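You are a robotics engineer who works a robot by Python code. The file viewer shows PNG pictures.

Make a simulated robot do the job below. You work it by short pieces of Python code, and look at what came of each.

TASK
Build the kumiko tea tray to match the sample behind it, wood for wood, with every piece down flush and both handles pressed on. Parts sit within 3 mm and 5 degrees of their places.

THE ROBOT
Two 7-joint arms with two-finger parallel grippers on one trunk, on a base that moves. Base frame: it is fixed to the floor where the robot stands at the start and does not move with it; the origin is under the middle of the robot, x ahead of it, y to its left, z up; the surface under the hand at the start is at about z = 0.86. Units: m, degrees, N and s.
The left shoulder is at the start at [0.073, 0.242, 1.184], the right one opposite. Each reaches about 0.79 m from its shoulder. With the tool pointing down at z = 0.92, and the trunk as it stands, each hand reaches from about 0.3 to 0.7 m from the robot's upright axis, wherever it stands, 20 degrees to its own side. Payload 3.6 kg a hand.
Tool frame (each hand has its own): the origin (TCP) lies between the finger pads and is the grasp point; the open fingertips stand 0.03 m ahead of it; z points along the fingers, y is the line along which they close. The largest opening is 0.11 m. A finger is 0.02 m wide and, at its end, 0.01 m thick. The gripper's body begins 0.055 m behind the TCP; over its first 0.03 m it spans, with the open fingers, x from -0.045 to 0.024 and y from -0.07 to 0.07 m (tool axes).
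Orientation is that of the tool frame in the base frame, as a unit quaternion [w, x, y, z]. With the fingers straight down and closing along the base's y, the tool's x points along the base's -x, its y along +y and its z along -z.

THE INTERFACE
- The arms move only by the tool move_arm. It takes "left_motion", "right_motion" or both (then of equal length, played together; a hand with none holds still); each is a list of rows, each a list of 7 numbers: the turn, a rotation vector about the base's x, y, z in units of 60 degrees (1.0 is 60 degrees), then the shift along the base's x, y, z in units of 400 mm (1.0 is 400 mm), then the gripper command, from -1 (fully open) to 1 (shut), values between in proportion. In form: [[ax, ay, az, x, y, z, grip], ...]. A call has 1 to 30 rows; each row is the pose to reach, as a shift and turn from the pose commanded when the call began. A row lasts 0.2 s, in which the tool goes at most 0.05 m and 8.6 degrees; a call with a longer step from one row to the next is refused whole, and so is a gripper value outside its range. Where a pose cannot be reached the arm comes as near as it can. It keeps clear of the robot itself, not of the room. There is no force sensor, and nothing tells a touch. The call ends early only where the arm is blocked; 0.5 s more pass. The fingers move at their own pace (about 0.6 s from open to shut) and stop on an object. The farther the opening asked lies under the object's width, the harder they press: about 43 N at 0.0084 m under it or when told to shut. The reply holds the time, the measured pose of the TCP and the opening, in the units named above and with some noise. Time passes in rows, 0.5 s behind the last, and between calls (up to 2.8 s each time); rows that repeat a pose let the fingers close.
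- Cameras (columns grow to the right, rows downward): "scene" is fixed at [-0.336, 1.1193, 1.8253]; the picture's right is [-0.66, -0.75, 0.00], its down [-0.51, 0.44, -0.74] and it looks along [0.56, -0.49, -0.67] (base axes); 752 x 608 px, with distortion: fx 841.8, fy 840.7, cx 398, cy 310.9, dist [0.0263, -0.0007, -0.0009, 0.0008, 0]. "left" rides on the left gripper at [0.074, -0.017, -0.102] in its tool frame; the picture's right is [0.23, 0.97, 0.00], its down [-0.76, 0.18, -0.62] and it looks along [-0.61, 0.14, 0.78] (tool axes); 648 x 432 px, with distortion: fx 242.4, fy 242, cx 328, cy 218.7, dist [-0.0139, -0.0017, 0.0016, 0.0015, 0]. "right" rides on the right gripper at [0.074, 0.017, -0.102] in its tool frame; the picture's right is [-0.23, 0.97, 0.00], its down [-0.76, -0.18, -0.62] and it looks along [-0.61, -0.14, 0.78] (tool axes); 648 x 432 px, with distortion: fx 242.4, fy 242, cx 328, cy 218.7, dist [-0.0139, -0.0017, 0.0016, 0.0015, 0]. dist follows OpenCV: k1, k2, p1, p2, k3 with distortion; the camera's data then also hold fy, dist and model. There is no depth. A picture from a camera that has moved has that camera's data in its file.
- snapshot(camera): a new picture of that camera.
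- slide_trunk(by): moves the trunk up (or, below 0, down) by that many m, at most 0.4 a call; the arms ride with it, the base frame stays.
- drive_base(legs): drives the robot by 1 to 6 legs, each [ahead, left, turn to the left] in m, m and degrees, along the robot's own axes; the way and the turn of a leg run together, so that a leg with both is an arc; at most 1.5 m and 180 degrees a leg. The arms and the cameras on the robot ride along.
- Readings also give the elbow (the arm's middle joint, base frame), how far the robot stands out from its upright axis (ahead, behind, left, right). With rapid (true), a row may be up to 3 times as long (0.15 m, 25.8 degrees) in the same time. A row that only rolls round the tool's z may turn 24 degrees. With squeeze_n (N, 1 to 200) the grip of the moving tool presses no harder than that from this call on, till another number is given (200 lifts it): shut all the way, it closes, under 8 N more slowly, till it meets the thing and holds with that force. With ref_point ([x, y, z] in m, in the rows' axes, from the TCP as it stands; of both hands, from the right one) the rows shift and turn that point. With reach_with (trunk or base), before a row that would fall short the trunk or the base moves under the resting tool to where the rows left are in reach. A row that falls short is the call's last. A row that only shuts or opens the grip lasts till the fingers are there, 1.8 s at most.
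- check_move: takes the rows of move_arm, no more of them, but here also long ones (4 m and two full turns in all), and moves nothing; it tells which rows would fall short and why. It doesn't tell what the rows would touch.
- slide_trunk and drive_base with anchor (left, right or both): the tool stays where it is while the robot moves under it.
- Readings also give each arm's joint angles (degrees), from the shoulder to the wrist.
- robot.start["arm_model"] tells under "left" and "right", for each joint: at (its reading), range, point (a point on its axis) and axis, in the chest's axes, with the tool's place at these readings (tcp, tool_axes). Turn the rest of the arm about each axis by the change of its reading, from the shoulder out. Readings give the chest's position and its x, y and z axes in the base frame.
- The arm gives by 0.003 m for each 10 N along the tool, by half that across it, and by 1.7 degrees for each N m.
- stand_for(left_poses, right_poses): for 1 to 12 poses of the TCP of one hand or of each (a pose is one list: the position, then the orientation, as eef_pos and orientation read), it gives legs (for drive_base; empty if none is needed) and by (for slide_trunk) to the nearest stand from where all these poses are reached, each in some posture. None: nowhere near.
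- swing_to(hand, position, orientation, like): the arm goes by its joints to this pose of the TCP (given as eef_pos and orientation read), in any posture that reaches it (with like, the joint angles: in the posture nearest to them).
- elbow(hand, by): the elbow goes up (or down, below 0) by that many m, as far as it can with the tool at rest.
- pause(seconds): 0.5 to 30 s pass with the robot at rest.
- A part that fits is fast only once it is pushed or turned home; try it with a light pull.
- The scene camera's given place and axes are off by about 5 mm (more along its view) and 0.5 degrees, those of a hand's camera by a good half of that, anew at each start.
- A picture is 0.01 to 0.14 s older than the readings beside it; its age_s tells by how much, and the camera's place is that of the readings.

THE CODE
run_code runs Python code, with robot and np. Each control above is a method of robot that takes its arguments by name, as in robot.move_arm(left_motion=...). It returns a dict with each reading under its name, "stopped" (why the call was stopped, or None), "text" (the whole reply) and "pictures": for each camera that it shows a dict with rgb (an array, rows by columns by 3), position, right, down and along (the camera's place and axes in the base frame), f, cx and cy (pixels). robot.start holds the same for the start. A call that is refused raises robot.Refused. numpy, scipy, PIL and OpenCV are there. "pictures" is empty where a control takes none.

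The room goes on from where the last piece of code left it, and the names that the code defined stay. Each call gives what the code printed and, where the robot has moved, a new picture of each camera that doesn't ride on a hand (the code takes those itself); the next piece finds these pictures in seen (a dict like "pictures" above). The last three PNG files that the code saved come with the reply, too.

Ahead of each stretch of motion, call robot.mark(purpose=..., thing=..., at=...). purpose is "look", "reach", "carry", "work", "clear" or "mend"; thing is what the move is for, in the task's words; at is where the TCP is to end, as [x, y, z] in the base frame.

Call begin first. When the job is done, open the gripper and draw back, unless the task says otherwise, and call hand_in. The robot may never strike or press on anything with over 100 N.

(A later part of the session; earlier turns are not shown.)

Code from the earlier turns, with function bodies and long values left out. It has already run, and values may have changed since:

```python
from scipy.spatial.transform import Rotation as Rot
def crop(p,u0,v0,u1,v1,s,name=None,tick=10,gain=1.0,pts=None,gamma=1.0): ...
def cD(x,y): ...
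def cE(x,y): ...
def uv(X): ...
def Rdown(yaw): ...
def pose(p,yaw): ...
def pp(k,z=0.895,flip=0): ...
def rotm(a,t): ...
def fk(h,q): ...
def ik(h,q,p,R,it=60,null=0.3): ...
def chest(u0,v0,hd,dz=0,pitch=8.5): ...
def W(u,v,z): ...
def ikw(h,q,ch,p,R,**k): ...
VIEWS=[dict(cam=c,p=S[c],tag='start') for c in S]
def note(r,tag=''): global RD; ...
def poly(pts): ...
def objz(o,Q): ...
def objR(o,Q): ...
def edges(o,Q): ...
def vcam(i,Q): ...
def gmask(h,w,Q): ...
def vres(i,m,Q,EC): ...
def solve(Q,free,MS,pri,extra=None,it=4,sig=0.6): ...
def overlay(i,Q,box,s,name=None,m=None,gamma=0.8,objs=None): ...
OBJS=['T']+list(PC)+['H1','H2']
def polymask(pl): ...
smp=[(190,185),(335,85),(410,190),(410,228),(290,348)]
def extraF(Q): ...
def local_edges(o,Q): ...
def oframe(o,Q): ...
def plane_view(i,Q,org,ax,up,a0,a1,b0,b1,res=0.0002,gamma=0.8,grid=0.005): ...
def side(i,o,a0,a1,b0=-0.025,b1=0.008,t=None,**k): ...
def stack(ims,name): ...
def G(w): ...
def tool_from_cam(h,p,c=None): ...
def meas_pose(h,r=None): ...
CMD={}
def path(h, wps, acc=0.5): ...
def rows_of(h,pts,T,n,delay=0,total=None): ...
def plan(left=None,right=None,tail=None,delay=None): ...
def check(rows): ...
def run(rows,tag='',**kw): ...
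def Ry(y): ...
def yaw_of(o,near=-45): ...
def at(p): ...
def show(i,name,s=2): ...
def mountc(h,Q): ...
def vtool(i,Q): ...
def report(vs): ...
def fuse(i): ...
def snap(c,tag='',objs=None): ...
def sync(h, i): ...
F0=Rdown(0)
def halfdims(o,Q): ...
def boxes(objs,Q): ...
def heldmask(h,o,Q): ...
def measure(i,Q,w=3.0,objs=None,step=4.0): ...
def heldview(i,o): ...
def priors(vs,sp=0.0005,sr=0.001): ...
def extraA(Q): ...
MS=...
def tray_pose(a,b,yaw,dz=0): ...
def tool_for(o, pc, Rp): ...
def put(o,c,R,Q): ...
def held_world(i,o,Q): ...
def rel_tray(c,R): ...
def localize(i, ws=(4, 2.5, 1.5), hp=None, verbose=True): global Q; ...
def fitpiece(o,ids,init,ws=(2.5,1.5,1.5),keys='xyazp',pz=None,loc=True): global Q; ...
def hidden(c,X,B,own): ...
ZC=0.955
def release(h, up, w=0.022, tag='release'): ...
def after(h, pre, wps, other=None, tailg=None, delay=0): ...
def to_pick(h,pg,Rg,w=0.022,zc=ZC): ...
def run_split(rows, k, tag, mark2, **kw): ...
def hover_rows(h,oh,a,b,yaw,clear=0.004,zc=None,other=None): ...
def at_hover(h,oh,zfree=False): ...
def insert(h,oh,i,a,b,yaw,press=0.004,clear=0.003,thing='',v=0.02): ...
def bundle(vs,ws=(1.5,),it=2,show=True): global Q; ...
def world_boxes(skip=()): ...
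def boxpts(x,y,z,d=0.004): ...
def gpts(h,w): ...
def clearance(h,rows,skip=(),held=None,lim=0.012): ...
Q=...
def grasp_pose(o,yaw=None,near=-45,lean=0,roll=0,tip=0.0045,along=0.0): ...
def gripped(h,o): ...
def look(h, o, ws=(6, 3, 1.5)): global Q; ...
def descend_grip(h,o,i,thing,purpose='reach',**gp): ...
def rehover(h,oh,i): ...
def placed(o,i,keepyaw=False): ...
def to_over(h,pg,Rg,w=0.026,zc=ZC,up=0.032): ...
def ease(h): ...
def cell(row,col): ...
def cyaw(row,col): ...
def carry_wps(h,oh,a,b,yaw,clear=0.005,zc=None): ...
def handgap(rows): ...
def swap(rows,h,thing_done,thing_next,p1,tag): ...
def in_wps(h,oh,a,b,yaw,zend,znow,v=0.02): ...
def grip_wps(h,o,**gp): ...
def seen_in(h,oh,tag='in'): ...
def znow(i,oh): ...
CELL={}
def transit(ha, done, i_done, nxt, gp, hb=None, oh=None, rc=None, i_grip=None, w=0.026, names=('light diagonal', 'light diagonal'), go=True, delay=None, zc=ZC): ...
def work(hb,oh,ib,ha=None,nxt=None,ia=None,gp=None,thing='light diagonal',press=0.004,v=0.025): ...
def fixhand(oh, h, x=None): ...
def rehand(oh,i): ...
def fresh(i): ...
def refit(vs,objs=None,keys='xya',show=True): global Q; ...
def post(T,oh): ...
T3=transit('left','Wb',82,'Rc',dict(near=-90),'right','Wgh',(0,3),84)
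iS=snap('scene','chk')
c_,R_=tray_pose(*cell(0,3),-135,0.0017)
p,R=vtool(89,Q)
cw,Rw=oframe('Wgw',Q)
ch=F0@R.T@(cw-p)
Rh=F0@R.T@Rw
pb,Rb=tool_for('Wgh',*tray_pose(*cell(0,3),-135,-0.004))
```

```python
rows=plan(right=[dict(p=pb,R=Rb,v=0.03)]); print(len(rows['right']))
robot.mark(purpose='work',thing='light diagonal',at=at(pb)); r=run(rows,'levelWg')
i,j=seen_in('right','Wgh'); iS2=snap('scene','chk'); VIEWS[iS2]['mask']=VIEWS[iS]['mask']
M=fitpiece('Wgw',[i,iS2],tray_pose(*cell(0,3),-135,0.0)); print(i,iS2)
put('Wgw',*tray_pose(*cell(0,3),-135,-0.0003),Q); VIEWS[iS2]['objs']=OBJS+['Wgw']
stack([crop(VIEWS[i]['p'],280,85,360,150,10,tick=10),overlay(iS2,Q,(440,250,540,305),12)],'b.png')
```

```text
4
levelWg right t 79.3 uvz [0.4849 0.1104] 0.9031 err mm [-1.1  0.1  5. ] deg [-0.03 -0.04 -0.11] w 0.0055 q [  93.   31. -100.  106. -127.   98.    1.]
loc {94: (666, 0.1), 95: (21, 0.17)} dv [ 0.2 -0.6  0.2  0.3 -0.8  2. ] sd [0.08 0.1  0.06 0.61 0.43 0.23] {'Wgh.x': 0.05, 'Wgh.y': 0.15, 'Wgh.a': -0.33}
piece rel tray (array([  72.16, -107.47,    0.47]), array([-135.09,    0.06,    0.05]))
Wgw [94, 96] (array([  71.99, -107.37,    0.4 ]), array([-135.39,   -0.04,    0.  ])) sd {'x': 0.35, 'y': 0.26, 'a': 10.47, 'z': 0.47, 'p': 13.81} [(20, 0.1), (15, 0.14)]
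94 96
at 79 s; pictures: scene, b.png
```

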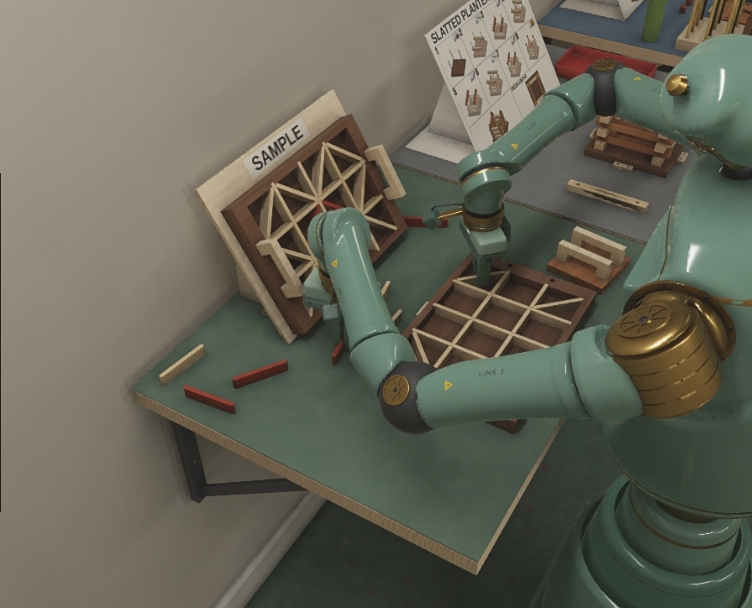

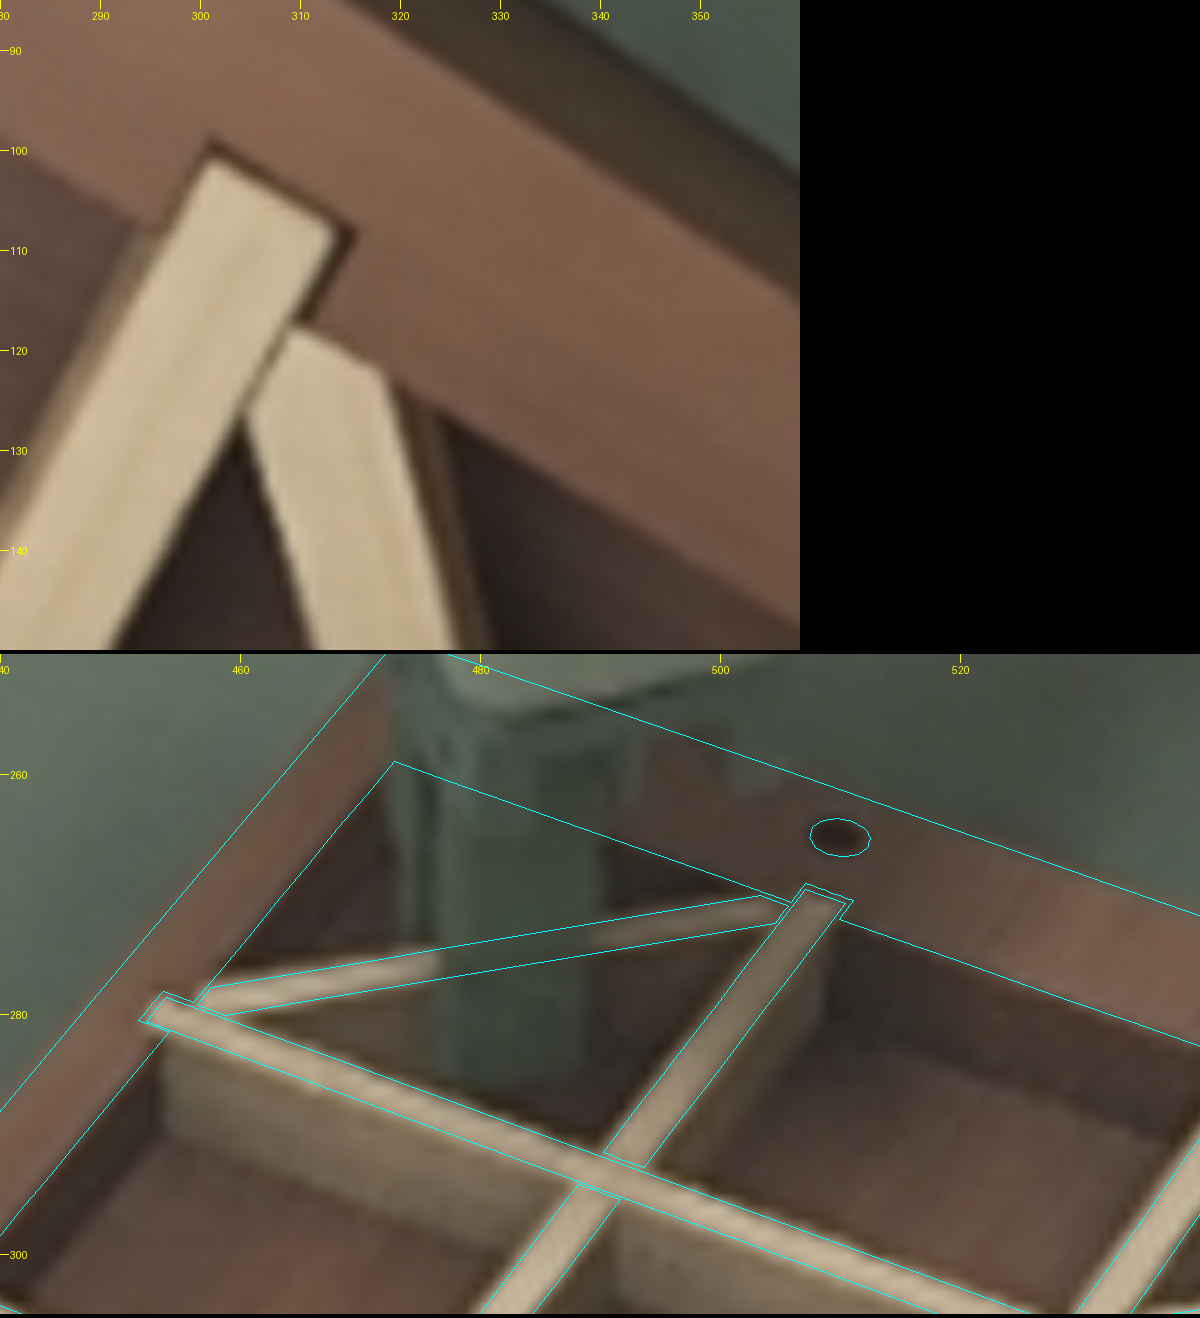

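```python
def sync(h,i,gain=1.0):
    p,R=vtool(i,Q); c=CMD[h]; d=p-c['p']; rv=Rot.from_matrix(R@c['R'].T).as_rotvec()
    print('sync',h,np.round(d*1000,2),np.round(np.degrees(rv),2),gain); c['p']=c['p']+gain*d; c['R']=Rot.from_rotvec(rv*gain*0.7).as_matrix()@c['R']
def in_wps(h,oh,a,b,yaw,zend,znow,v=0.025):
    f=lambda z: tool_for(oh,*tray_pose(a,b,yaw,z))
    pa,Ra=f(max(0.0205,znow-0.002)); pm,Rm=f(0.0165); pb,Rb=f(zend)
    return [dict(p=pa,R=Ra,v=0.012,r=0.0004),dict(p=pm,v=0.014,r=0.0004),dict(p=pb,v=0.03)],pb
def carry_wps(h,oh,a,b,yaw,clear=0.005,zc=None):
    p1,R1=tool_for(oh,*tray_pose(a,b,yaw,0.018+clear)); p0=CMD[h]['p']; zc=zc or ZC+0.003
    return [dict(p=np.r_[p0[:2],zc],r=0.03,v=0.15),dict(p=np.r_[p1[:2],zc],R=R1,r=0.018),dict(p=p1+[0,0,0.012],v=0.06,r=0.002),dict(p=p1,v=0.03)],p1
def transit(ha,done,i_done,nxt,gp,hb=None,oh=None,rc=None,i_grip=None,w=0.026,names=('light diagonal','light diagonal'),go=True,delay=None,zc=ZC):
    if done+'p' not in OBJS: placed(done,i_done)
    other={}; pg,Rg=grasp_pose(nxt,**gp); p1=pg; sv={h:dict(CMD[h]) for h in CMD}
    if hb:
        sync(hb,i_grip,0.5); other[hb],p1=carry_wps(hb,oh,*cell(*rc),cyaw(*rc)); CELL[oh]=rc
    rows=after(ha,release(ha,max(0.0,min(0.005,vtool(i_done,Q)[0][2]-CMD[ha]['p'][2]))),to_over(ha,pg,Rg,w=w,zc=zc),other=other,delay=delay)
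    r=check(rows); bad='every row is in reach' not in r['text']
    cl=clearance(ha,rows,(done+'p',)); bad|=any(v<0.003 for k,v in cl.items() if k not in('floor','table'))
    if hb:
        cl=clearance(hb,rows,held=oh); bad|=any(v<0.003 for k,v in cl.items() if k not in('floor','table')); handgap(rows)
    if bad or not go: print('NOT RUN'); CMD.update(sv); return None
    r=swap(rows,ha,*names,p1,'carry'+str(oh))
    ia,ok=look(ha,nxt); out=dict(ia=ia,ok=ok)
    if hb:
        ib,jb=at_hover(hb,oh); out.update(ib=ib)
        stack([overlay(ia,Q,(60,0,600,280),2,None),overlay(ib,Q,(60,0,600,280),2,None,MS[ib]),overlay(jb,Q,(260,85,400,145),7,None,MS[jb])],'a.png')
    else: overlay(ia,Q,(0,0,648,300),2,'a.png')
    print(out); return out
def work(hb,oh,ib,ha=None,nxt=None,ia=None,gp=None,thing='light diagonal',press=0.004):
    zn=znow(ib,oh); z0=CMD[hb]['p'][2]; sync(hb,ib,0.82); rc=CELL[oh]
    w={}; w[hb],pb=in_wps(hb,oh,*cell(*rc),cyaw(*rc),-press,zn)
    if ha:
        sync(ha,ia,0.6); w[ha],pg=grip_wps(ha,nxt,**gp)
    rows=plan(**w)
    if ha:
        v_=rows[ha]; k=int(np.argmax(np.all(np.abs(v_[:,:6]-v_[-1,:6])<1e-9,axis=1)))+2
        if k>=len(v_): rows={h:np.vstack([x,x[-1]]) for h,x in rows.items()}; k=len(v_)
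        rows[ha][k:,6]=1.0; cl=clearance(ha,rows,(nxt,),lim=0.01)
        assert all(v>0.002 for v in cl.values())
    robot.mark(purpose='work',thing=thing,at=at(pb)); r=run(rows,'insert'+oh)
    i,j=seen_in(hb,oh); out=dict(ib=i); ims=[overlay(i,Q,(100,20,560,260),2.3,None),crop(VIEWS[i]['p'],260,85,400,145,7,tick=0,gamma=0.8)]
    if ha:
        ia,ja=gripped(ha,nxt); out['ia']=ia; ims.append(overlay(ja,Q,(260,85,400,165),7,None,MS[ja]))
    stack(ims,'a.png'); print(out); return out
def static_clear(h,p,R,w,skip=()):
    X=gpts(h,w)@R.T+p; out={}
    for n,cen,Rb,hs in world_boxes(skip):
        q=np.abs((X-cen)@Rb)-hs; d=(np.linalg.norm(np.maximum(q,0),axis=1)+np.minimum(q.max(1),0)).min()
        if d<0.03: out[n]=round(float(d)*1000,1)
    return out
for l in(0,10,15,20): print('Rd',l,static_clear('right',*grasp_pose('Rd',near=-150,lean=l),0.026,('Rd',)))
for l in(0,10,15,20): print('Wa',l,static_clear('left',*grasp_pose('Wa',near=-90,roll=-l,tip=0.0065),0.016,('Wa',)),static_clear('left',*grasp_pose('Wa',near=-90,roll=l,tip=0.0065),0.016,('Wa',)))
print('Rb',static_clear('left',*grasp_pose('Rb',near=-120),0.026,('Rb',)),'We',static_clear('left',*grasp_pose('We',near=-90),0.026,('We',)),'Wd',static_clear('left',*grasp_pose('Wd',near=-90),0.026,('Wd',)))
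fixhand('Rch','left',-0.001)
T4=transit('right','Wg',94,'Rd',dict(near=-150,lean=15),'left','Rch',(2,1),91,names=('light diagonal','red diagonal'),go=False)
```

```text
Rd 0 {'sample': 0.2, 'board': 4.6, 'shR': 3.7, 'table': 4.5}
Rd 10 {'sample': 16.6, 'board': 27.9, 'shR': 14.4, 'table': 3.6}
Rd 15 {'sample': 27.8, 'board': 28.5, 'shR': 20.2, 'table': 3.2}
Rd 20 {'sample': 28.3, 'board': 29.1, 'shR': 26.2, 'table': 2.8}
Wa 0 {'wall': -18.1, 'table': 6.5} {'wall': -18.1, 'table': 6.5}
Wa 10 {'wall': -2.6, 'table': 3.4} {'wall': -45.1, 'table': 3.4}
Wa 15 {'wall': 5.6, 'table': 1.8, 'Ra': 28.2} {'wall': -63.8, 'table': 1.8}
Wa 20 {'wall': 14.0, 'table': 0.3, 'Ra': 26.6} {'wall': -81.8, 'table': 0.3}
Rb {'table': 4.5} We {'sample': 27.5, 'table': 4.5, 'Wd': 20.9} Wd {'table': 4.5, 'rim': 8.6, 'floor': 11.5, 'We': 14.0, 'C1p': 16.3, 'Wbp': 19.8}
sync left [-0.68 -1.31  0.98] [-0.02 -0.02  0.03] 0.5
check: 15 rows; every row is in reach
clear right {'table': 7.4, 'floor': -0.4, 'rim': 10.1, 'L1p': 10.0, 'C2p': 11.1}
clear left {'shL': 8.2, 'table': -0.5, 'rim': 5.0, 'L2p': 5.5, 'C1p': 5.5, 'C3p': 5.5, 'Wkp': 7.7}
hand gap 0.27
NOT RUN
at 79 s; pictures: scene
```

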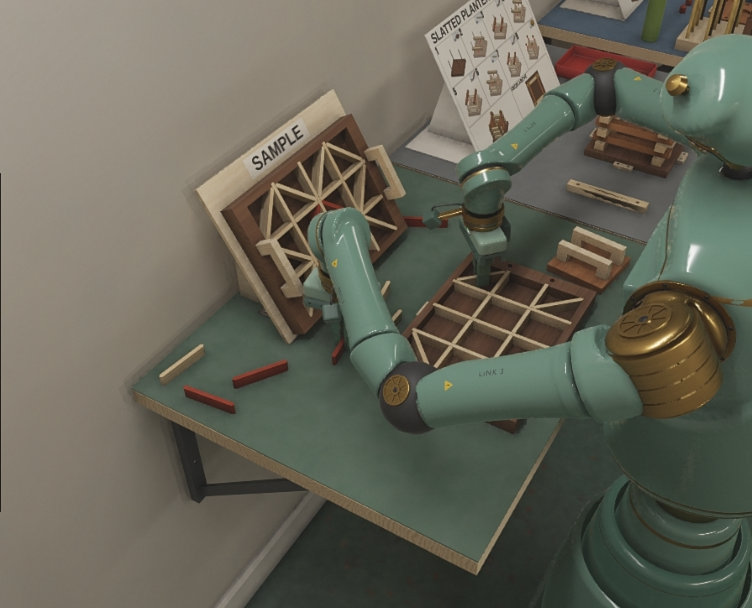

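```python
pg,Rg=grasp_pose('Rd',near=-150,lean=15)
rows=after('right',release('right',0.0045),to_over('right',pg,Rg)); cl=clearance('right',rows,('Wgp',),lim=0.05)
if min(cl.get(k,1) for k in('sample','shR','board'))>0.018:
    T4=transit('right','Wg',94,'Rd',dict(near=-150,lean=15),'left','Rch',(2,1),91,names=('light diagonal','red diagonal'))
    if T4: post(T4,'Rch')
```

```text
clear right {'table': 7.4, 'rim': 10.1, 'floor': -0.4, 'L1p': 10.0, 'C2p': 11.1, 'shR': 20.8, 'Rd': 20.1, 'sample': 29.1, 'board': 42.7}
sync left [-0.68 -1.31  0.98] [-0.02 -0.02  0.03] 0.5
check: 15 rows; every row is in reach
clear right {'table': 7.4, 'floor': -0.4, 'rim': 10.1, 'L1p': 10.0, 'C2p': 11.1}
clear left {'shL': 8.2, 'table': -0.5, 'rim': 5.0, 'L2p': 5.5, 'C1p': 5.5, 'C3p': 5.5, 'Wkp': 7.7}
hand gap 0.27
carryRch/rel right t 80.0 uvz [0.4864 0.1117] 0.9046 err mm [-0.1  1.8  2.1] deg [-0.03 -0.04 -0.11] w 0.0219 q [  93.   31. -100.  106. -126.   99.    1.]
carryRch left t 83.0 uvz [0.3415 0.2506] 0.9265 err mm [ 1.2 -1.3  0.1] deg [-0.02 -0.17 -0.01] w 0.0057 q [  70.   15.  -80.  127.  120. -137.   23.]
carryRch right t 83.0 uvz [ 0.6512 -0.0028] 0.9265 err mm [-0.7 -1.2 -0.4] deg [-0.11  0.21 -0.27] w 0.0257 q [  90.   40.  -90.   81. -122.   82.   -9.]
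loc {97: (274, 0.14)} dv [-0.1  0.4 -1.2  1.6  0.6 -0.1] sd [0.31 0.26 0.3  0.8  0.8  0.76] {}
Rd moved mm [ 0.17 -1.17] deg 0.14 n 61 res 0.12
loc {98: (998, 0.13), 99: (22, 0.12)} dv [ 1.3 -0.7 -0.7  0.3 -3.2  2.1] sd [0.07 0.08 0.06 0.55 0.36 0.26] {'Rch.x': -1.32, 'Rch.y': 0.09, 'Rch.a': -0.11}
piece rel tray (array([-69.81,  34.72,  23.12]), array([-135.37,    0.06,   -0.01]))
{'ia': 97, 'ok': True, 'ib': 98}
{98: 0.1}
L1p (array([35.77,  0.02, -0.25]), array([-89.92,   0.  ,   0.  ])) {'x': 0.14, 'y': 0.33, 'a': 0.79}
L2p (array([-35.84,  -0.04,  -0.25]), array([-89.98,   0.  ,   0.  ])) {'x': 0.15, 'y': 0.38, 'a': 0.68}
C1p (array([ 0.18, 72.06, -0.25]), array([0.04, 0.  , 0.  ])) {'x': 0.19, 'y': 0.11, 'a': 0.74}
C2p (array([ -0.18, -71.38,  -0.25]), array([0.03, 0.  , 0.  ])) {'x': 0.22, 'y': 0.14, 'a': 1.66}
C3p (array([ 0.3 ,  0.44, -0.25]), array([0.06, 0.  , 0.  ])) {'x': 0.38, 'y': 0.17, 'a': 1.1}
in-hand x now -1.32 at the grip -1.0
piece rel tray (array([-70.2 ,  34.94,  22.95]), array([-135.32,   -0.  ,    0.05]))
target [-71.82  36.19]
at 83 s; pictures: scene, a.png
```

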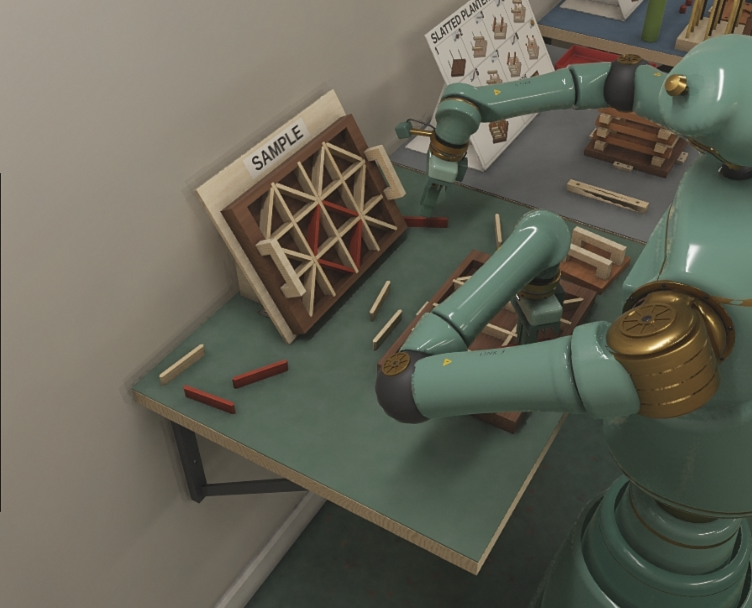

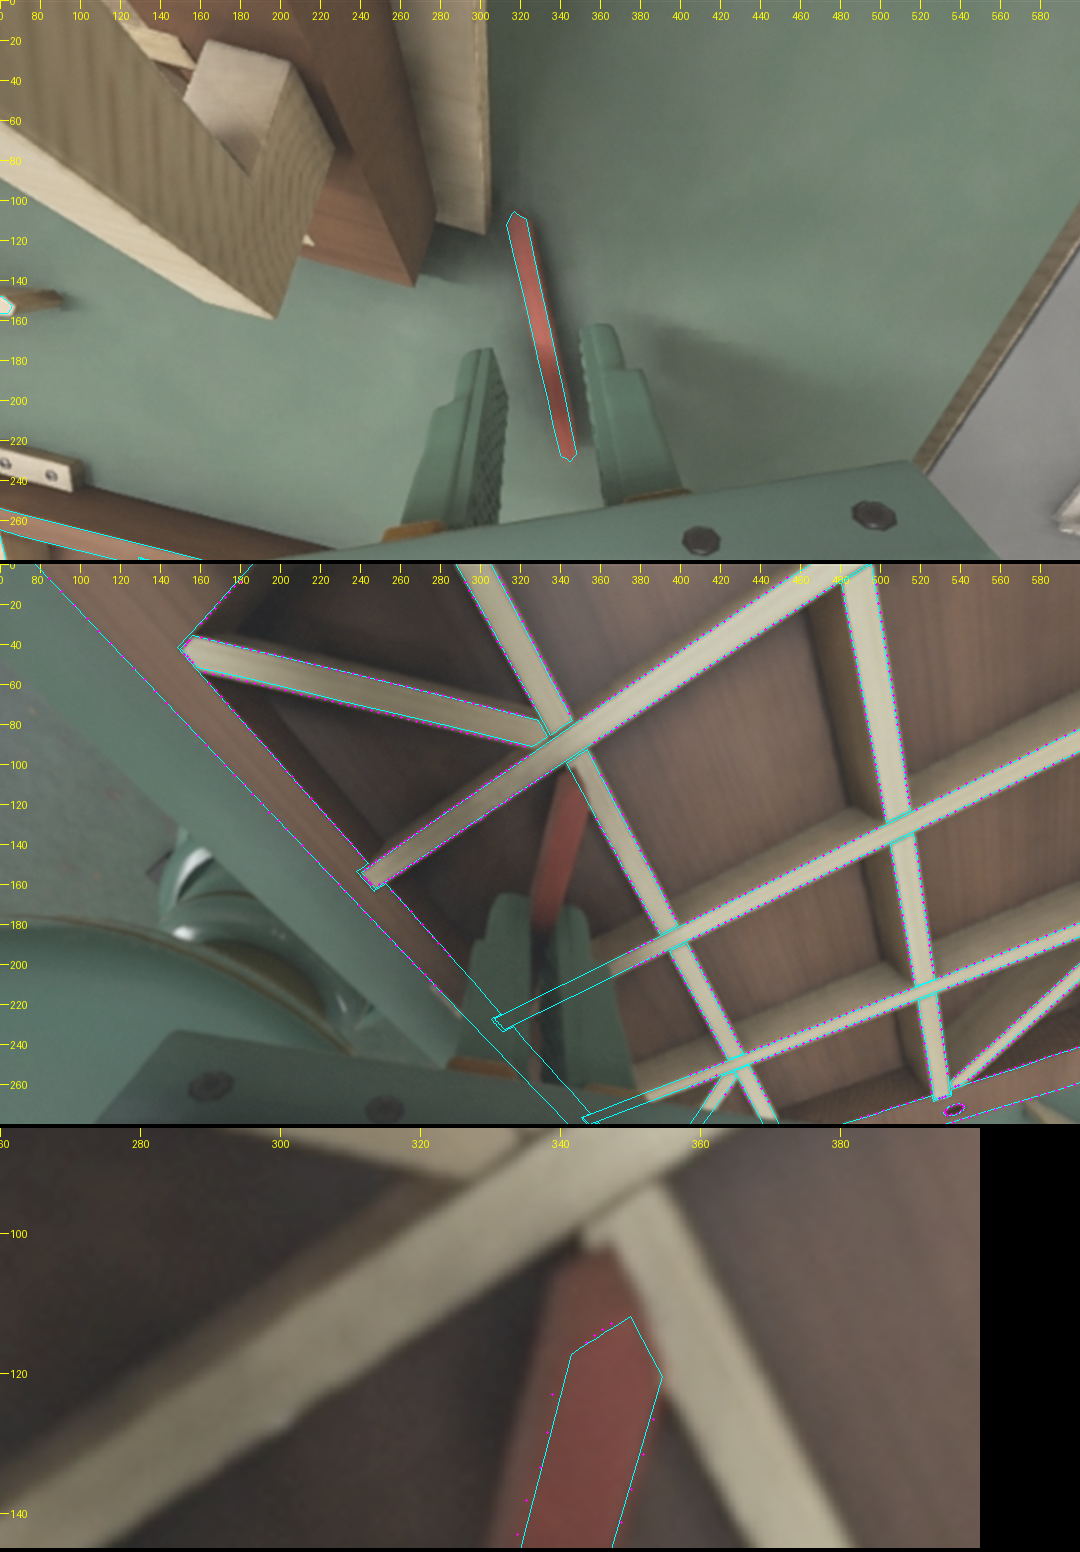

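```python
K4=work('left','Rch',T4['ib'],'right','Rd',T4['ia'],dict(near=-150,lean=15),thing='red diagonal')
```

```text
sync left [ 1.78 -0.27 -0.05] [-0.03 -0.05 -0.32] 0.82
sync right [-0.24 -1.05  0.69] [-0.1   0.11 -0.12] 0.6
clear right {'table': 3.2}
insertRch left t 84.9 uvz [0.3405 0.253 ] 0.9024 err mm [-0.3  0.3  3. ] deg [-0.67  0.24 -0.17] w 0.0057 q [  65.   16.  -80.  126.  115. -137.   19.]
insertRch right t 84.9 uvz [ 0.6528 -0.0001] 0.8966 err mm [-0.2  3.1  1.7] deg [-0.4  -0.06 -0.2 ] w 0.0057 q [  87.   39.  -91.   79. -123.   78.   -8.]
loc {100: (878, 0.18), 101: (23, 0.13)} dv [ 0.5 -0.3 -0.3 -1.5 -0.1 -0.4] sd [0.07 0.07 0.05 0.55 0.38 0.25] {'Rch.x': -0.29, 'Rch.y': 0.21, 'Rch.a': -0.3}
piece rel tray (array([-72.62,  35.3 ,  -0.89]), array([-135.16,   -0.83,   -0.08]))
loc {102: (187, 0.07), 103: (28, 0.08)} dv [-0.1  0.3  0.2  0.8  0.6  0.5] sd [0.46 0.25 0.43 0.79 0.95 0.87] {'Rdh.x': -2.14, 'Rdh.y': -0.0, 'Rdh.a': 0.49}
as it lay, in hand (mm) [ -1.18   2.15 -18.81] pitch -14.77
{'ib': 100, 'ia': 102}
at 85 s; pictures: scene, a.png
```

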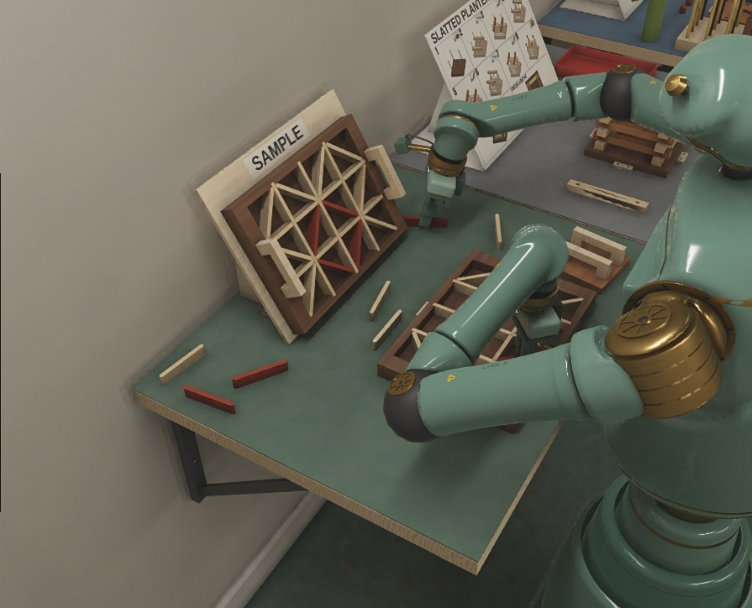

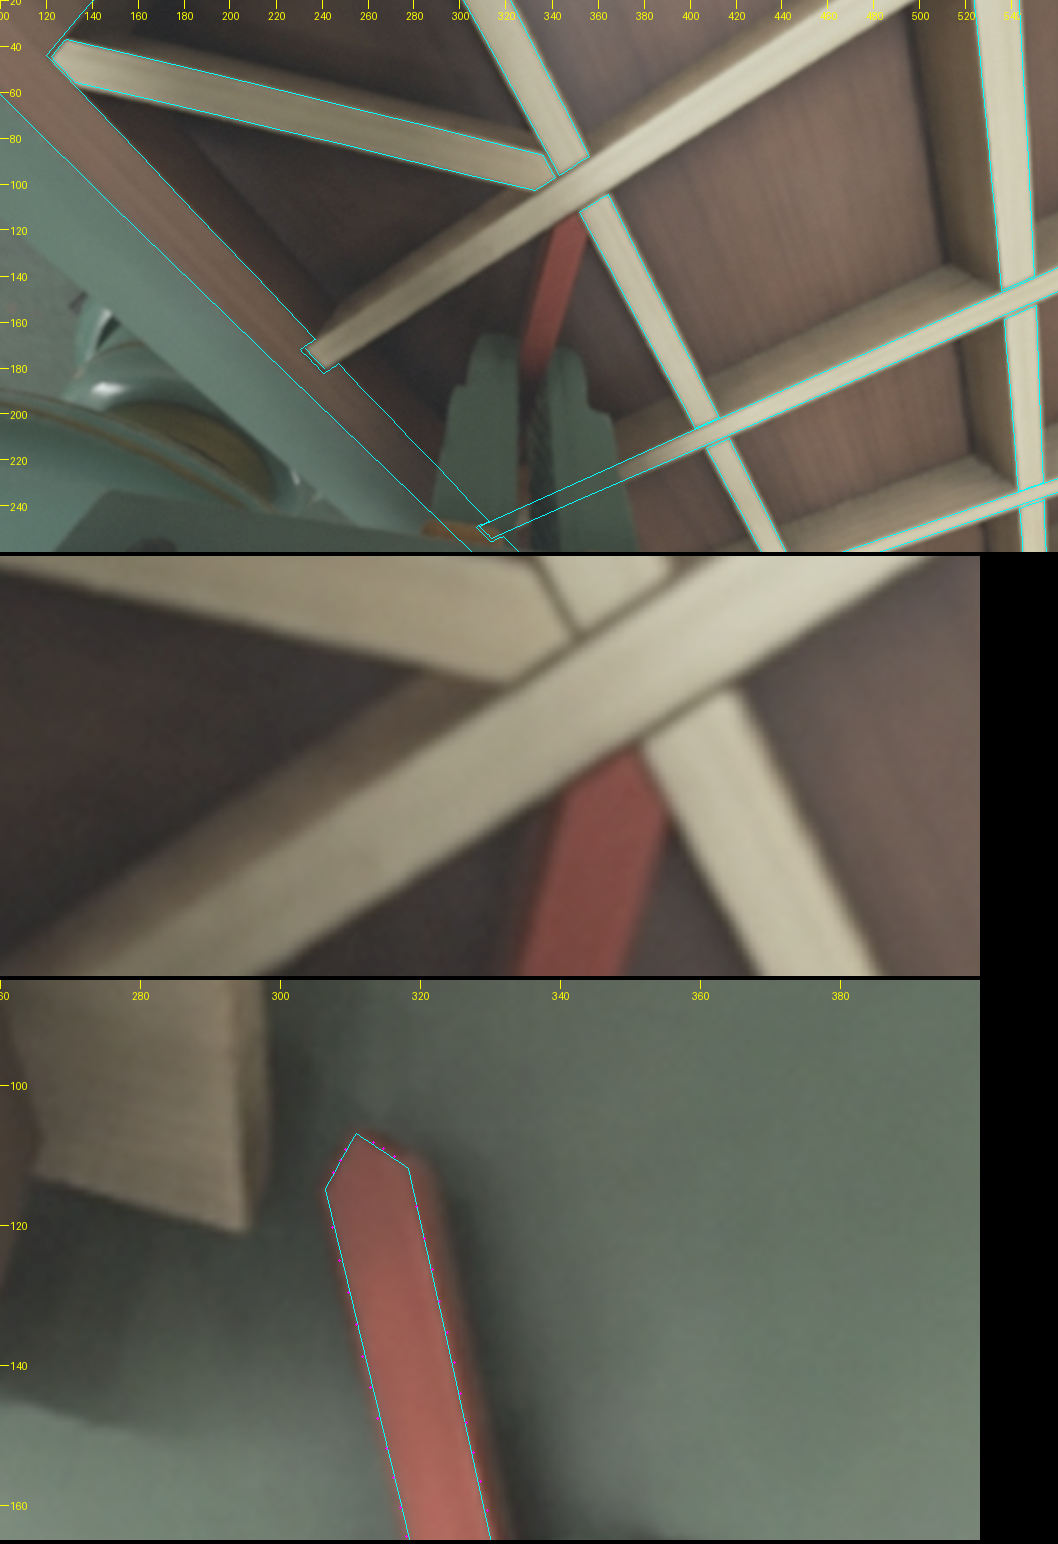

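```python
def placed(o,i):
    rc=CELL[o+'h']; put(o+'p',*tray_pose(*cell(*rc),cyaw(*rc),-0.0003),Q); OBJS.append(o+'p')
fixhand('Rdh','right',-0.002)
T5=transit('left','Rc',100,'Rb',dict(near=-120),'right','Rdh',(1,2),102,names=('red diagonal','red diagonal'))
if T5: post(T5,'Rdh')
```

```text
sync right [-0.4  2.9  1.1] [-0.42 -0.12 -0.12] 0.5
check: 15 rows; every row is in reach
clear left {'table': 9.3, 'floor': 1.5, 'rim': 10.0, 'L2p': 11.5, 'C1p': 11.4, 'C3p': 10.0}
clear right {'board': 6.4, 'table': -0.5, 'L1p': 5.5, 'L2p': 5.5, 'C2p': 5.5, 'C3p': 5.5}
hand gap 0.259
carryRdh/rel left t 85.7 uvz [0.3399 0.2526] 0.9028 err mm [-0.7 -0.2  0.2] deg [-0.3   0.06  0.08] w 0.0218 q [  65.   16.  -81.  127.  115. -137.   20.]
carryRdh left t 88.8 uvz [0.6835 0.4826] 0.9249 err mm [-0.1 -1.5 -1.7] deg [-0.07  0.09  0.09] w 0.025 q [  75.   18.  -44.   49.   92. -126.  -61.]
carryRdh right t 88.8 uvz [0.41   0.1785] 0.9264 err mm [ 0.8  1.9 -0.2] deg [ 0.11  0.11 -0.22] w 0.0057 q [  89.   30.  -96.  130. -144.   94.   29.]
loc {104: (107, 0.21)} dv [ 0.7 -0.5 -0.7  0.1  0.2 -0. ] sd [0.22 0.21 0.16 1.16 1.09 1.03] {}
Rb moved mm [-0.6  -0.46] deg 0.15 n 53 res 0.1
loc {105: (1115, 0.2), 106: (28, 0.11)} dv [-0.1  1.4  0.1  1.6  0.3  0. ] sd [0.06 0.1  0.04 0.59 0.26 0.21] {'Rdh.x': -1.94, 'Rdh.y': -0.03, 'Rdh.a': 0.02}
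piece rel tray (array([  0.71, -34.9 ,  23.15]), array([-135.13,    0.11,   -0.04]))
{'ia': 104, 'ok': True, 'ib': 105}
{105: 0.08}
L1p (array([36.01,  0.12, -0.25]), array([-90.01,   0.  ,   0.  ])) {'x': 0.09, 'y': 0.22, 'a': 0.49}
L2p (array([-35.86,   0.08,  -0.25]), array([-89.97,   0.  ,   0.  ])) {'x': 0.1, 'y': 0.17, 'a': 0.95}
C1p (array([ 0.33, 72.13, -0.25]), array([-0.04,  0.  ,  0.  ])) {'x': 0.26, 'y': 0.11, 'a': 0.9}
C2p (array([  0.11, -71.73,  -0.25]), array([-0.03,  0.  ,  0.  ])) {'x': 0.13, 'y': 0.11, 'a': 1.43}
C3p (array([ 0.37,  0.16, -0.25]), array([-0.03,  0.  ,  0.  ])) {'x': 0.26, 'y': 0.11, 'a': 0.63}
in-hand x now -1.94 at the grip -2.0
piece rel tray (array([  0.9 , -35.14,  23.22]), array([-135.18,    0.12,   -0.13]))
target [  0.08 -35.78]
at 89 s; pictures: scene, a.png
```

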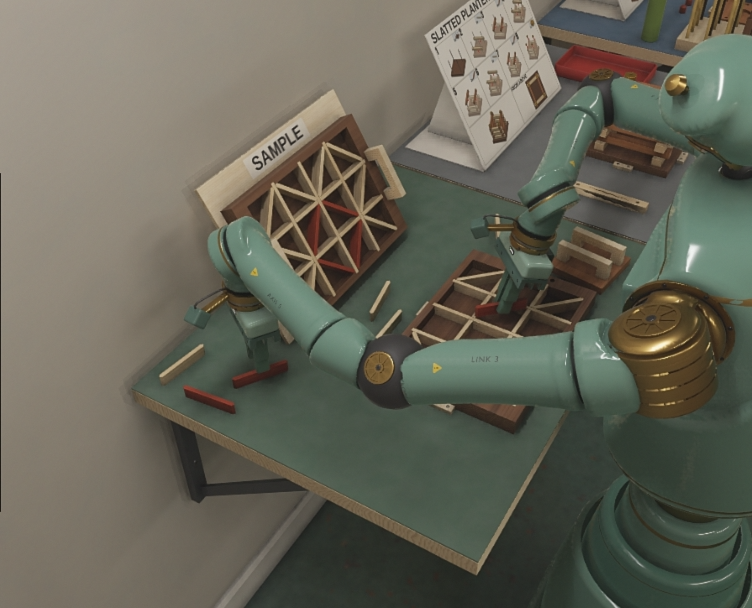

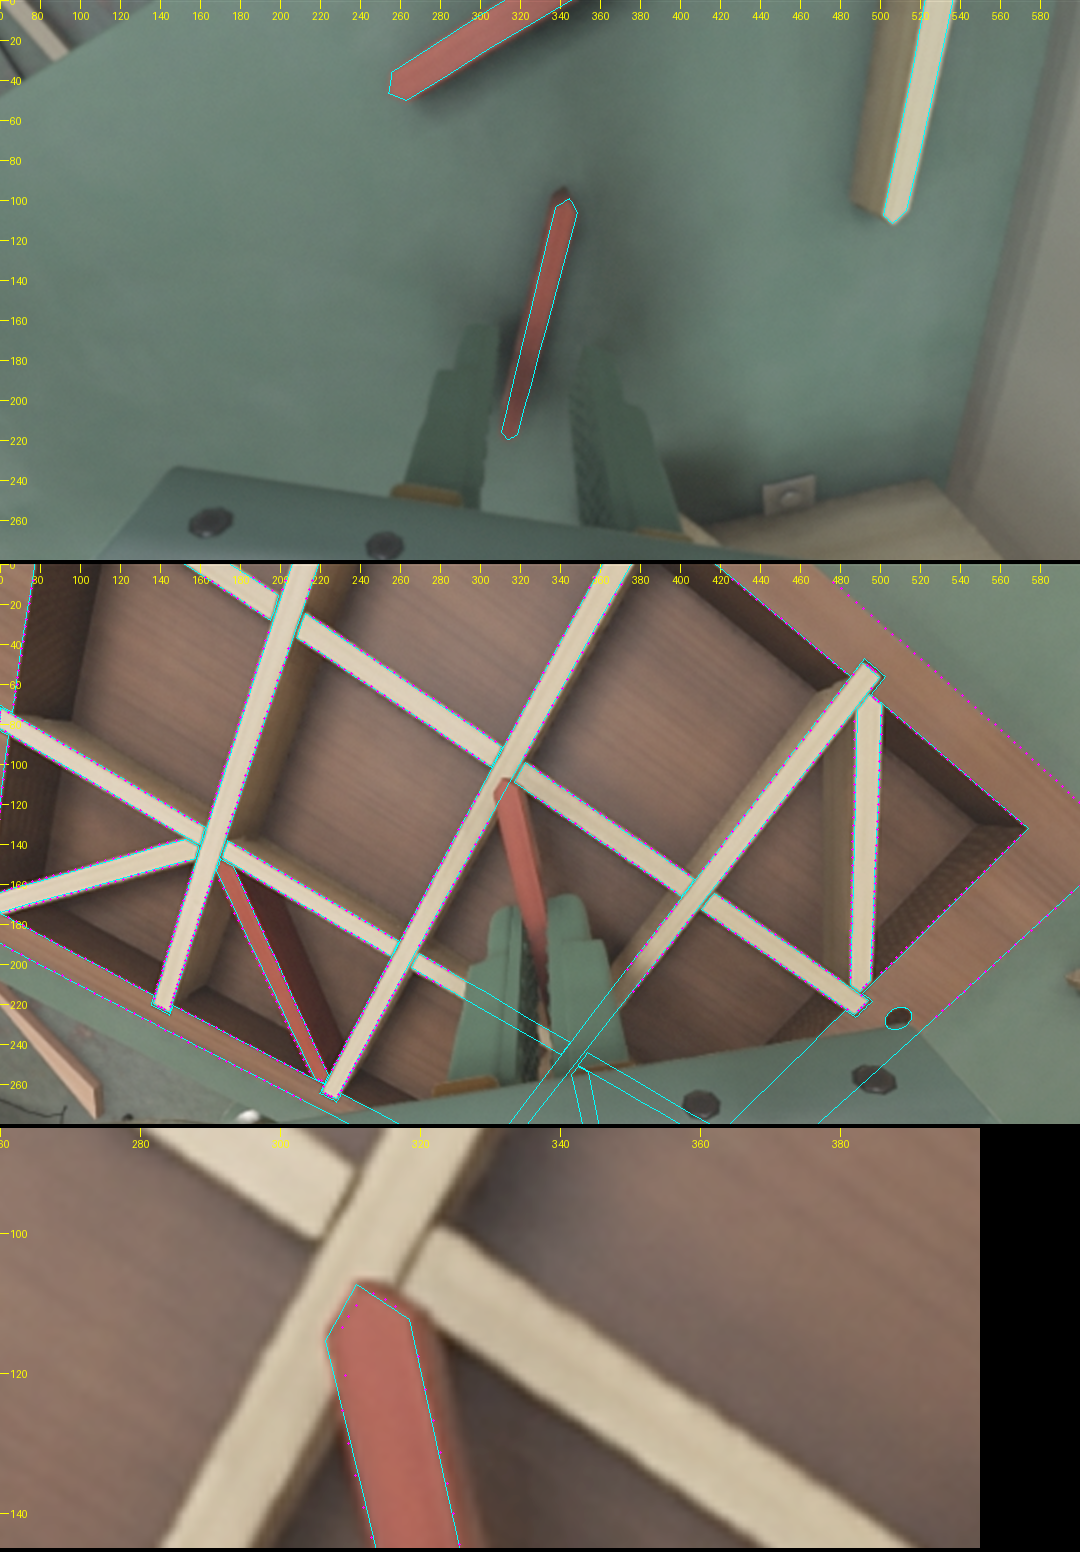

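```python
K5=work('right','Rdh',T5['ib'],'left','Rb',T5['ia'],dict(near=-120),thing='red diagonal')
iS=snap('scene','chk'); put('Rdw',*tray_pose(*cell(1,2),-135,-0.0003),Q); VIEWS[iS]['objs']=OBJS+['Rdw']; overlay(iS,Q,(440,250,600,340),8,'b.png')
```

```text
sync right [0.75 0.56 0.2 ] [ 0.16  0.06 -0.18] 0.82
sync left [ 0.3  -0.34 -1.12] [-0.01  0.15  0.07] 0.6
clear left {'table': 4.5}
insertRdh left t 90.4 uvz [0.6838 0.4834] 0.8955 err mm [-0.1 -0.7  0.9] deg [0.02 0.16 0.09] w 0.006 q [  73.   17.  -44.   47.   87. -120.  -65.]
insertRdh right t 90.4 uvz [0.4087 0.177 ] 0.9033 err mm [-0.   0.4  3.7] deg [ 0.17 -0.01 -0.07] w 0.0057 q [  86.   30.  -99.  128. -147.   92.   30.]
loc {107: (1113, 0.14), 108: (28, 0.08)} dv [ 0.1  0.8  0.6  1.8 -2.4  1.4] sd [0.05 0.07 0.03 0.5  0.21 0.17] {'Rdh.x': -1.58, 'Rdh.y': -0.02, 'Rdh.a': 0.07}
piece rel tray (array([ -0.3 , -35.95,  -0.69]), array([-135.12,    0.19,   -0.08]))
loc {109: (101, 0.25), 110: (25, 0.13)} dv [-0.2 -0.1  0.  -0.1  0.  -0.4] sd [0.19 0.16 0.12 1.15 1.08 0.98] {'Rbh.x': -0.86, 'Rbh.y': 0.07, 'Rbh.a': -1.02}
as it lay, in hand (mm) [ -1.43   0.32 -16.87] pitch 0.01
{'ib': 107, 'ia': 109}
at 90 s; pictures: scene, a.png, b.png
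```

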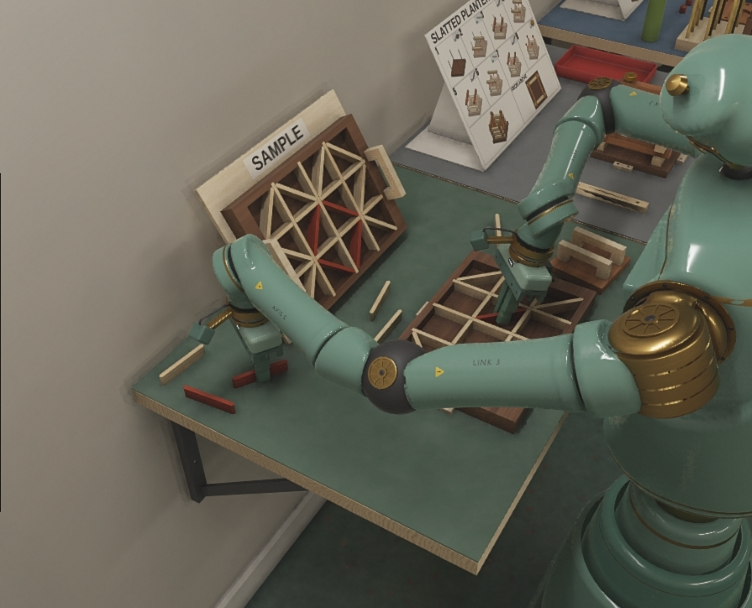

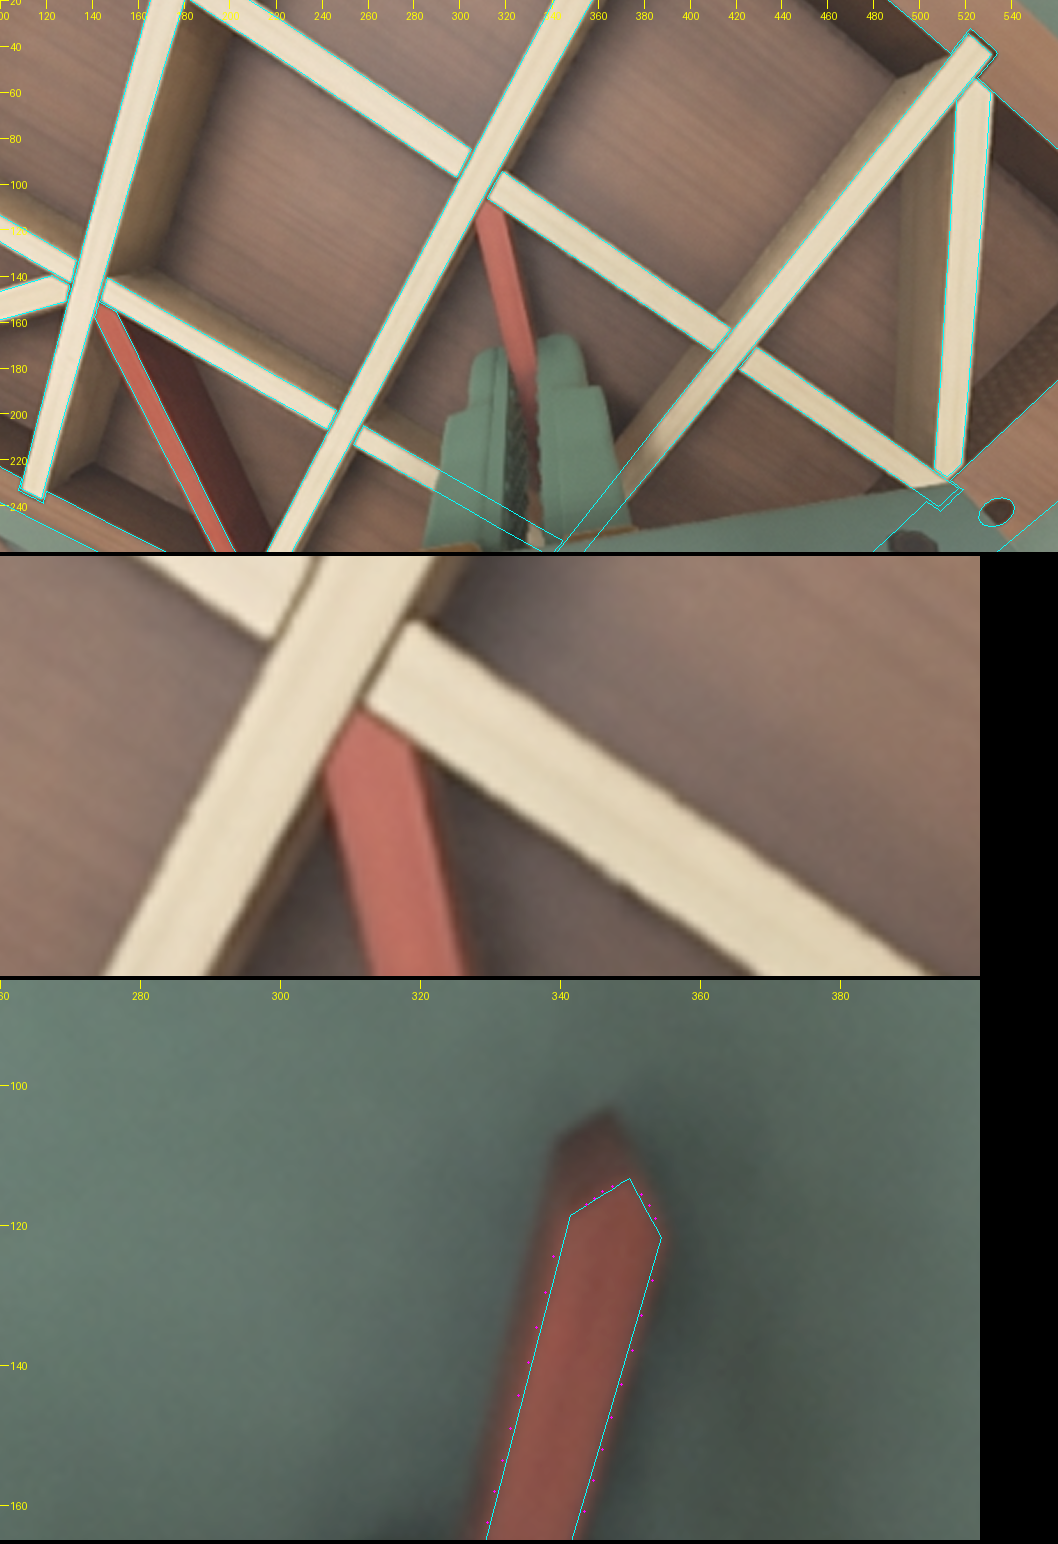

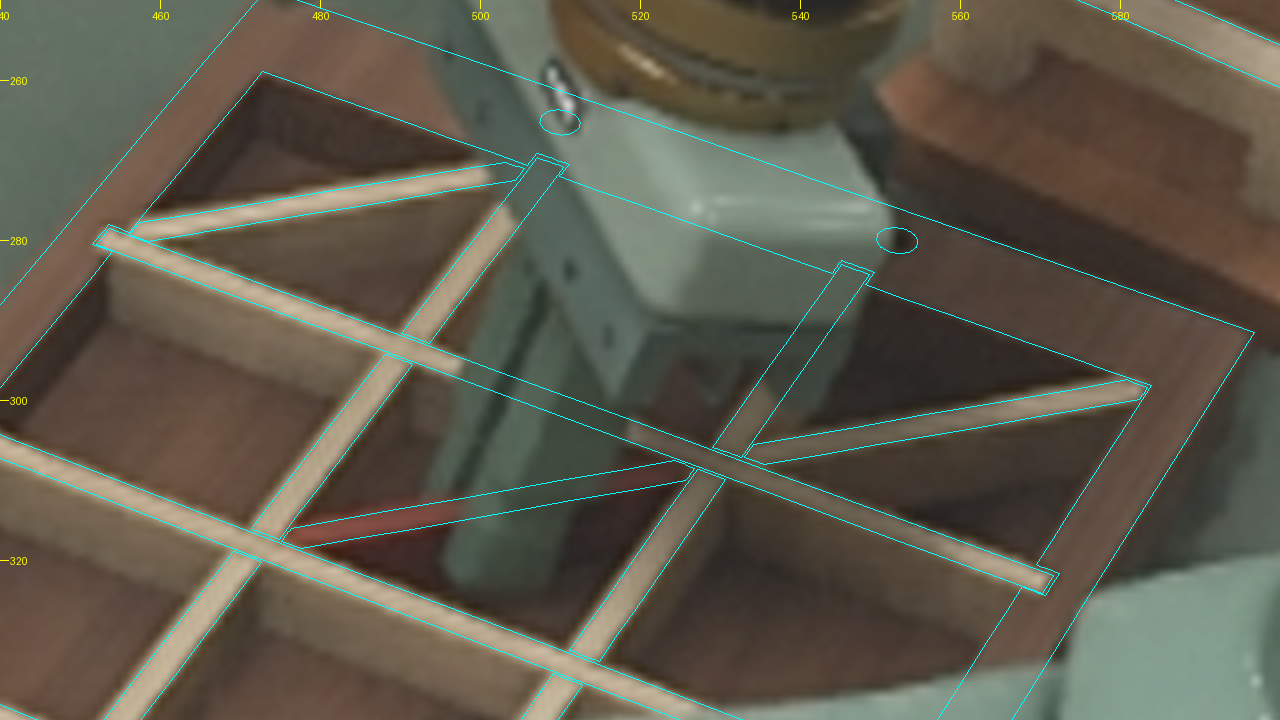

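```python
fixhand('Rbh','left',-0.0006)
T6=transit('right','Rd',107,'Wh',dict(near=-60),'left','Rbh',(2,2),109,names=('red diagonal','red diagonal'))
if T6: post(T6,'Rbh')
```

```text
sync left [-0.61 -1.32  0.36] [0.03 0.17 0.01] 0.5
check: 18 rows; every row is in reach
clear right {'table': 8.0, 'floor': 0.1, 'L2p': 9.1, 'C2p': 9.1, 'L1p': 10.4, 'C3p': 10.4}
clear left {'table': -0.2, 'rim': 5.0, 'L2p': 5.5, 'C2p': 5.5, 'C3p': 5.5, 'Wfp': 7.8, 'Rcp': 7.4, 'Rdp': 7.4}
hand gap 0.271
carryRbh/rel right t 91.1 uvz [0.4084 0.1766] 0.9038 err mm [-0.2 -0.1  0.8] deg [ 0.17 -0.01 -0.07] w 0.0216 q [  86.   30.  -99.  129. -147.   92.   30.]
carryRbh left t 94.6 uvz [0.3404 0.1795] 0.9271 err mm [-1.  -1.8  1.3] deg [ 0.06  0.23 -0.01] w 0.006 q [  83.    3.  -91.  115.  115. -117.  106.]
carryRbh right t 94.6 uvz [ 0.5242 -0.0413] 0.9277 err mm [-0.   1.4  1.1] deg [-0.15 -0.07 -0.19] w 0.0247 q [ 106.   52. -111.  105. -116.   88.  -92.]
loc {112: (74, 0.06)} dv [ 0.1 -0.7  0.2  0.2  0.1  0.3] sd [0.29 0.26 0.31 1.14 1.14 1.12] {}
Wh moved mm [ 0.11 -0.08] deg -0.1 n 64 res 0.14
loc {113: (1013, 0.15), 114: (25, 0.08)} dv [ 1.3 -0.5  0.4 -0.2 -0.4  0.9] sd [0.07 0.1  0.04 0.51 0.3  0.2 ] {'Rbh.x': -0.85, 'Rbh.y': 0.2, 'Rbh.a': -1.48}
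piece rel tray (array([-72.8 , -35.65,  23.8 ]), array([-45.19,   0.25,  -0.15]))
{'ia': 112, 'ok': True, 'ib': 113}
{113: 0.13}
L1p (array([36.01,  0.12, -0.25]), array([-89.94,   0.  ,   0.  ])) {'x': 0.18, 'y': 0.38, 'a': 1.42}
L2p (array([-35.99,   0.08,  -0.25]), array([-89.99,   0.  ,   0.  ])) {'x': 0.15, 'y': 0.38, 'a': 0.97}
C1p (array([ 0.23, 72.07, -0.25]), array([0.09, 0.  , 0.  ])) {'x': 0.32, 'y': 0.12, 'a': 0.63}
C2p (array([  0.34, -71.8 ,  -0.25]), array([-0.02,  0.  ,  0.  ])) {'x': 0.2, 'y': 0.26, 'a': 2.95}
C3p (array([ 0.42,  0.23, -0.25]), array([0.01, 0.  , 0.  ])) {'x': 0.13, 'y': 0.09, 'a': 1.17}
in-hand x now -0.85 at the grip -0.6
piece rel tray (array([-72.76, -36.01,  23.72]), array([-45.08,   0.22,  -0.13]))
target [-71.89 -35.78]
at 95 s; pictures: scene, a.png
```

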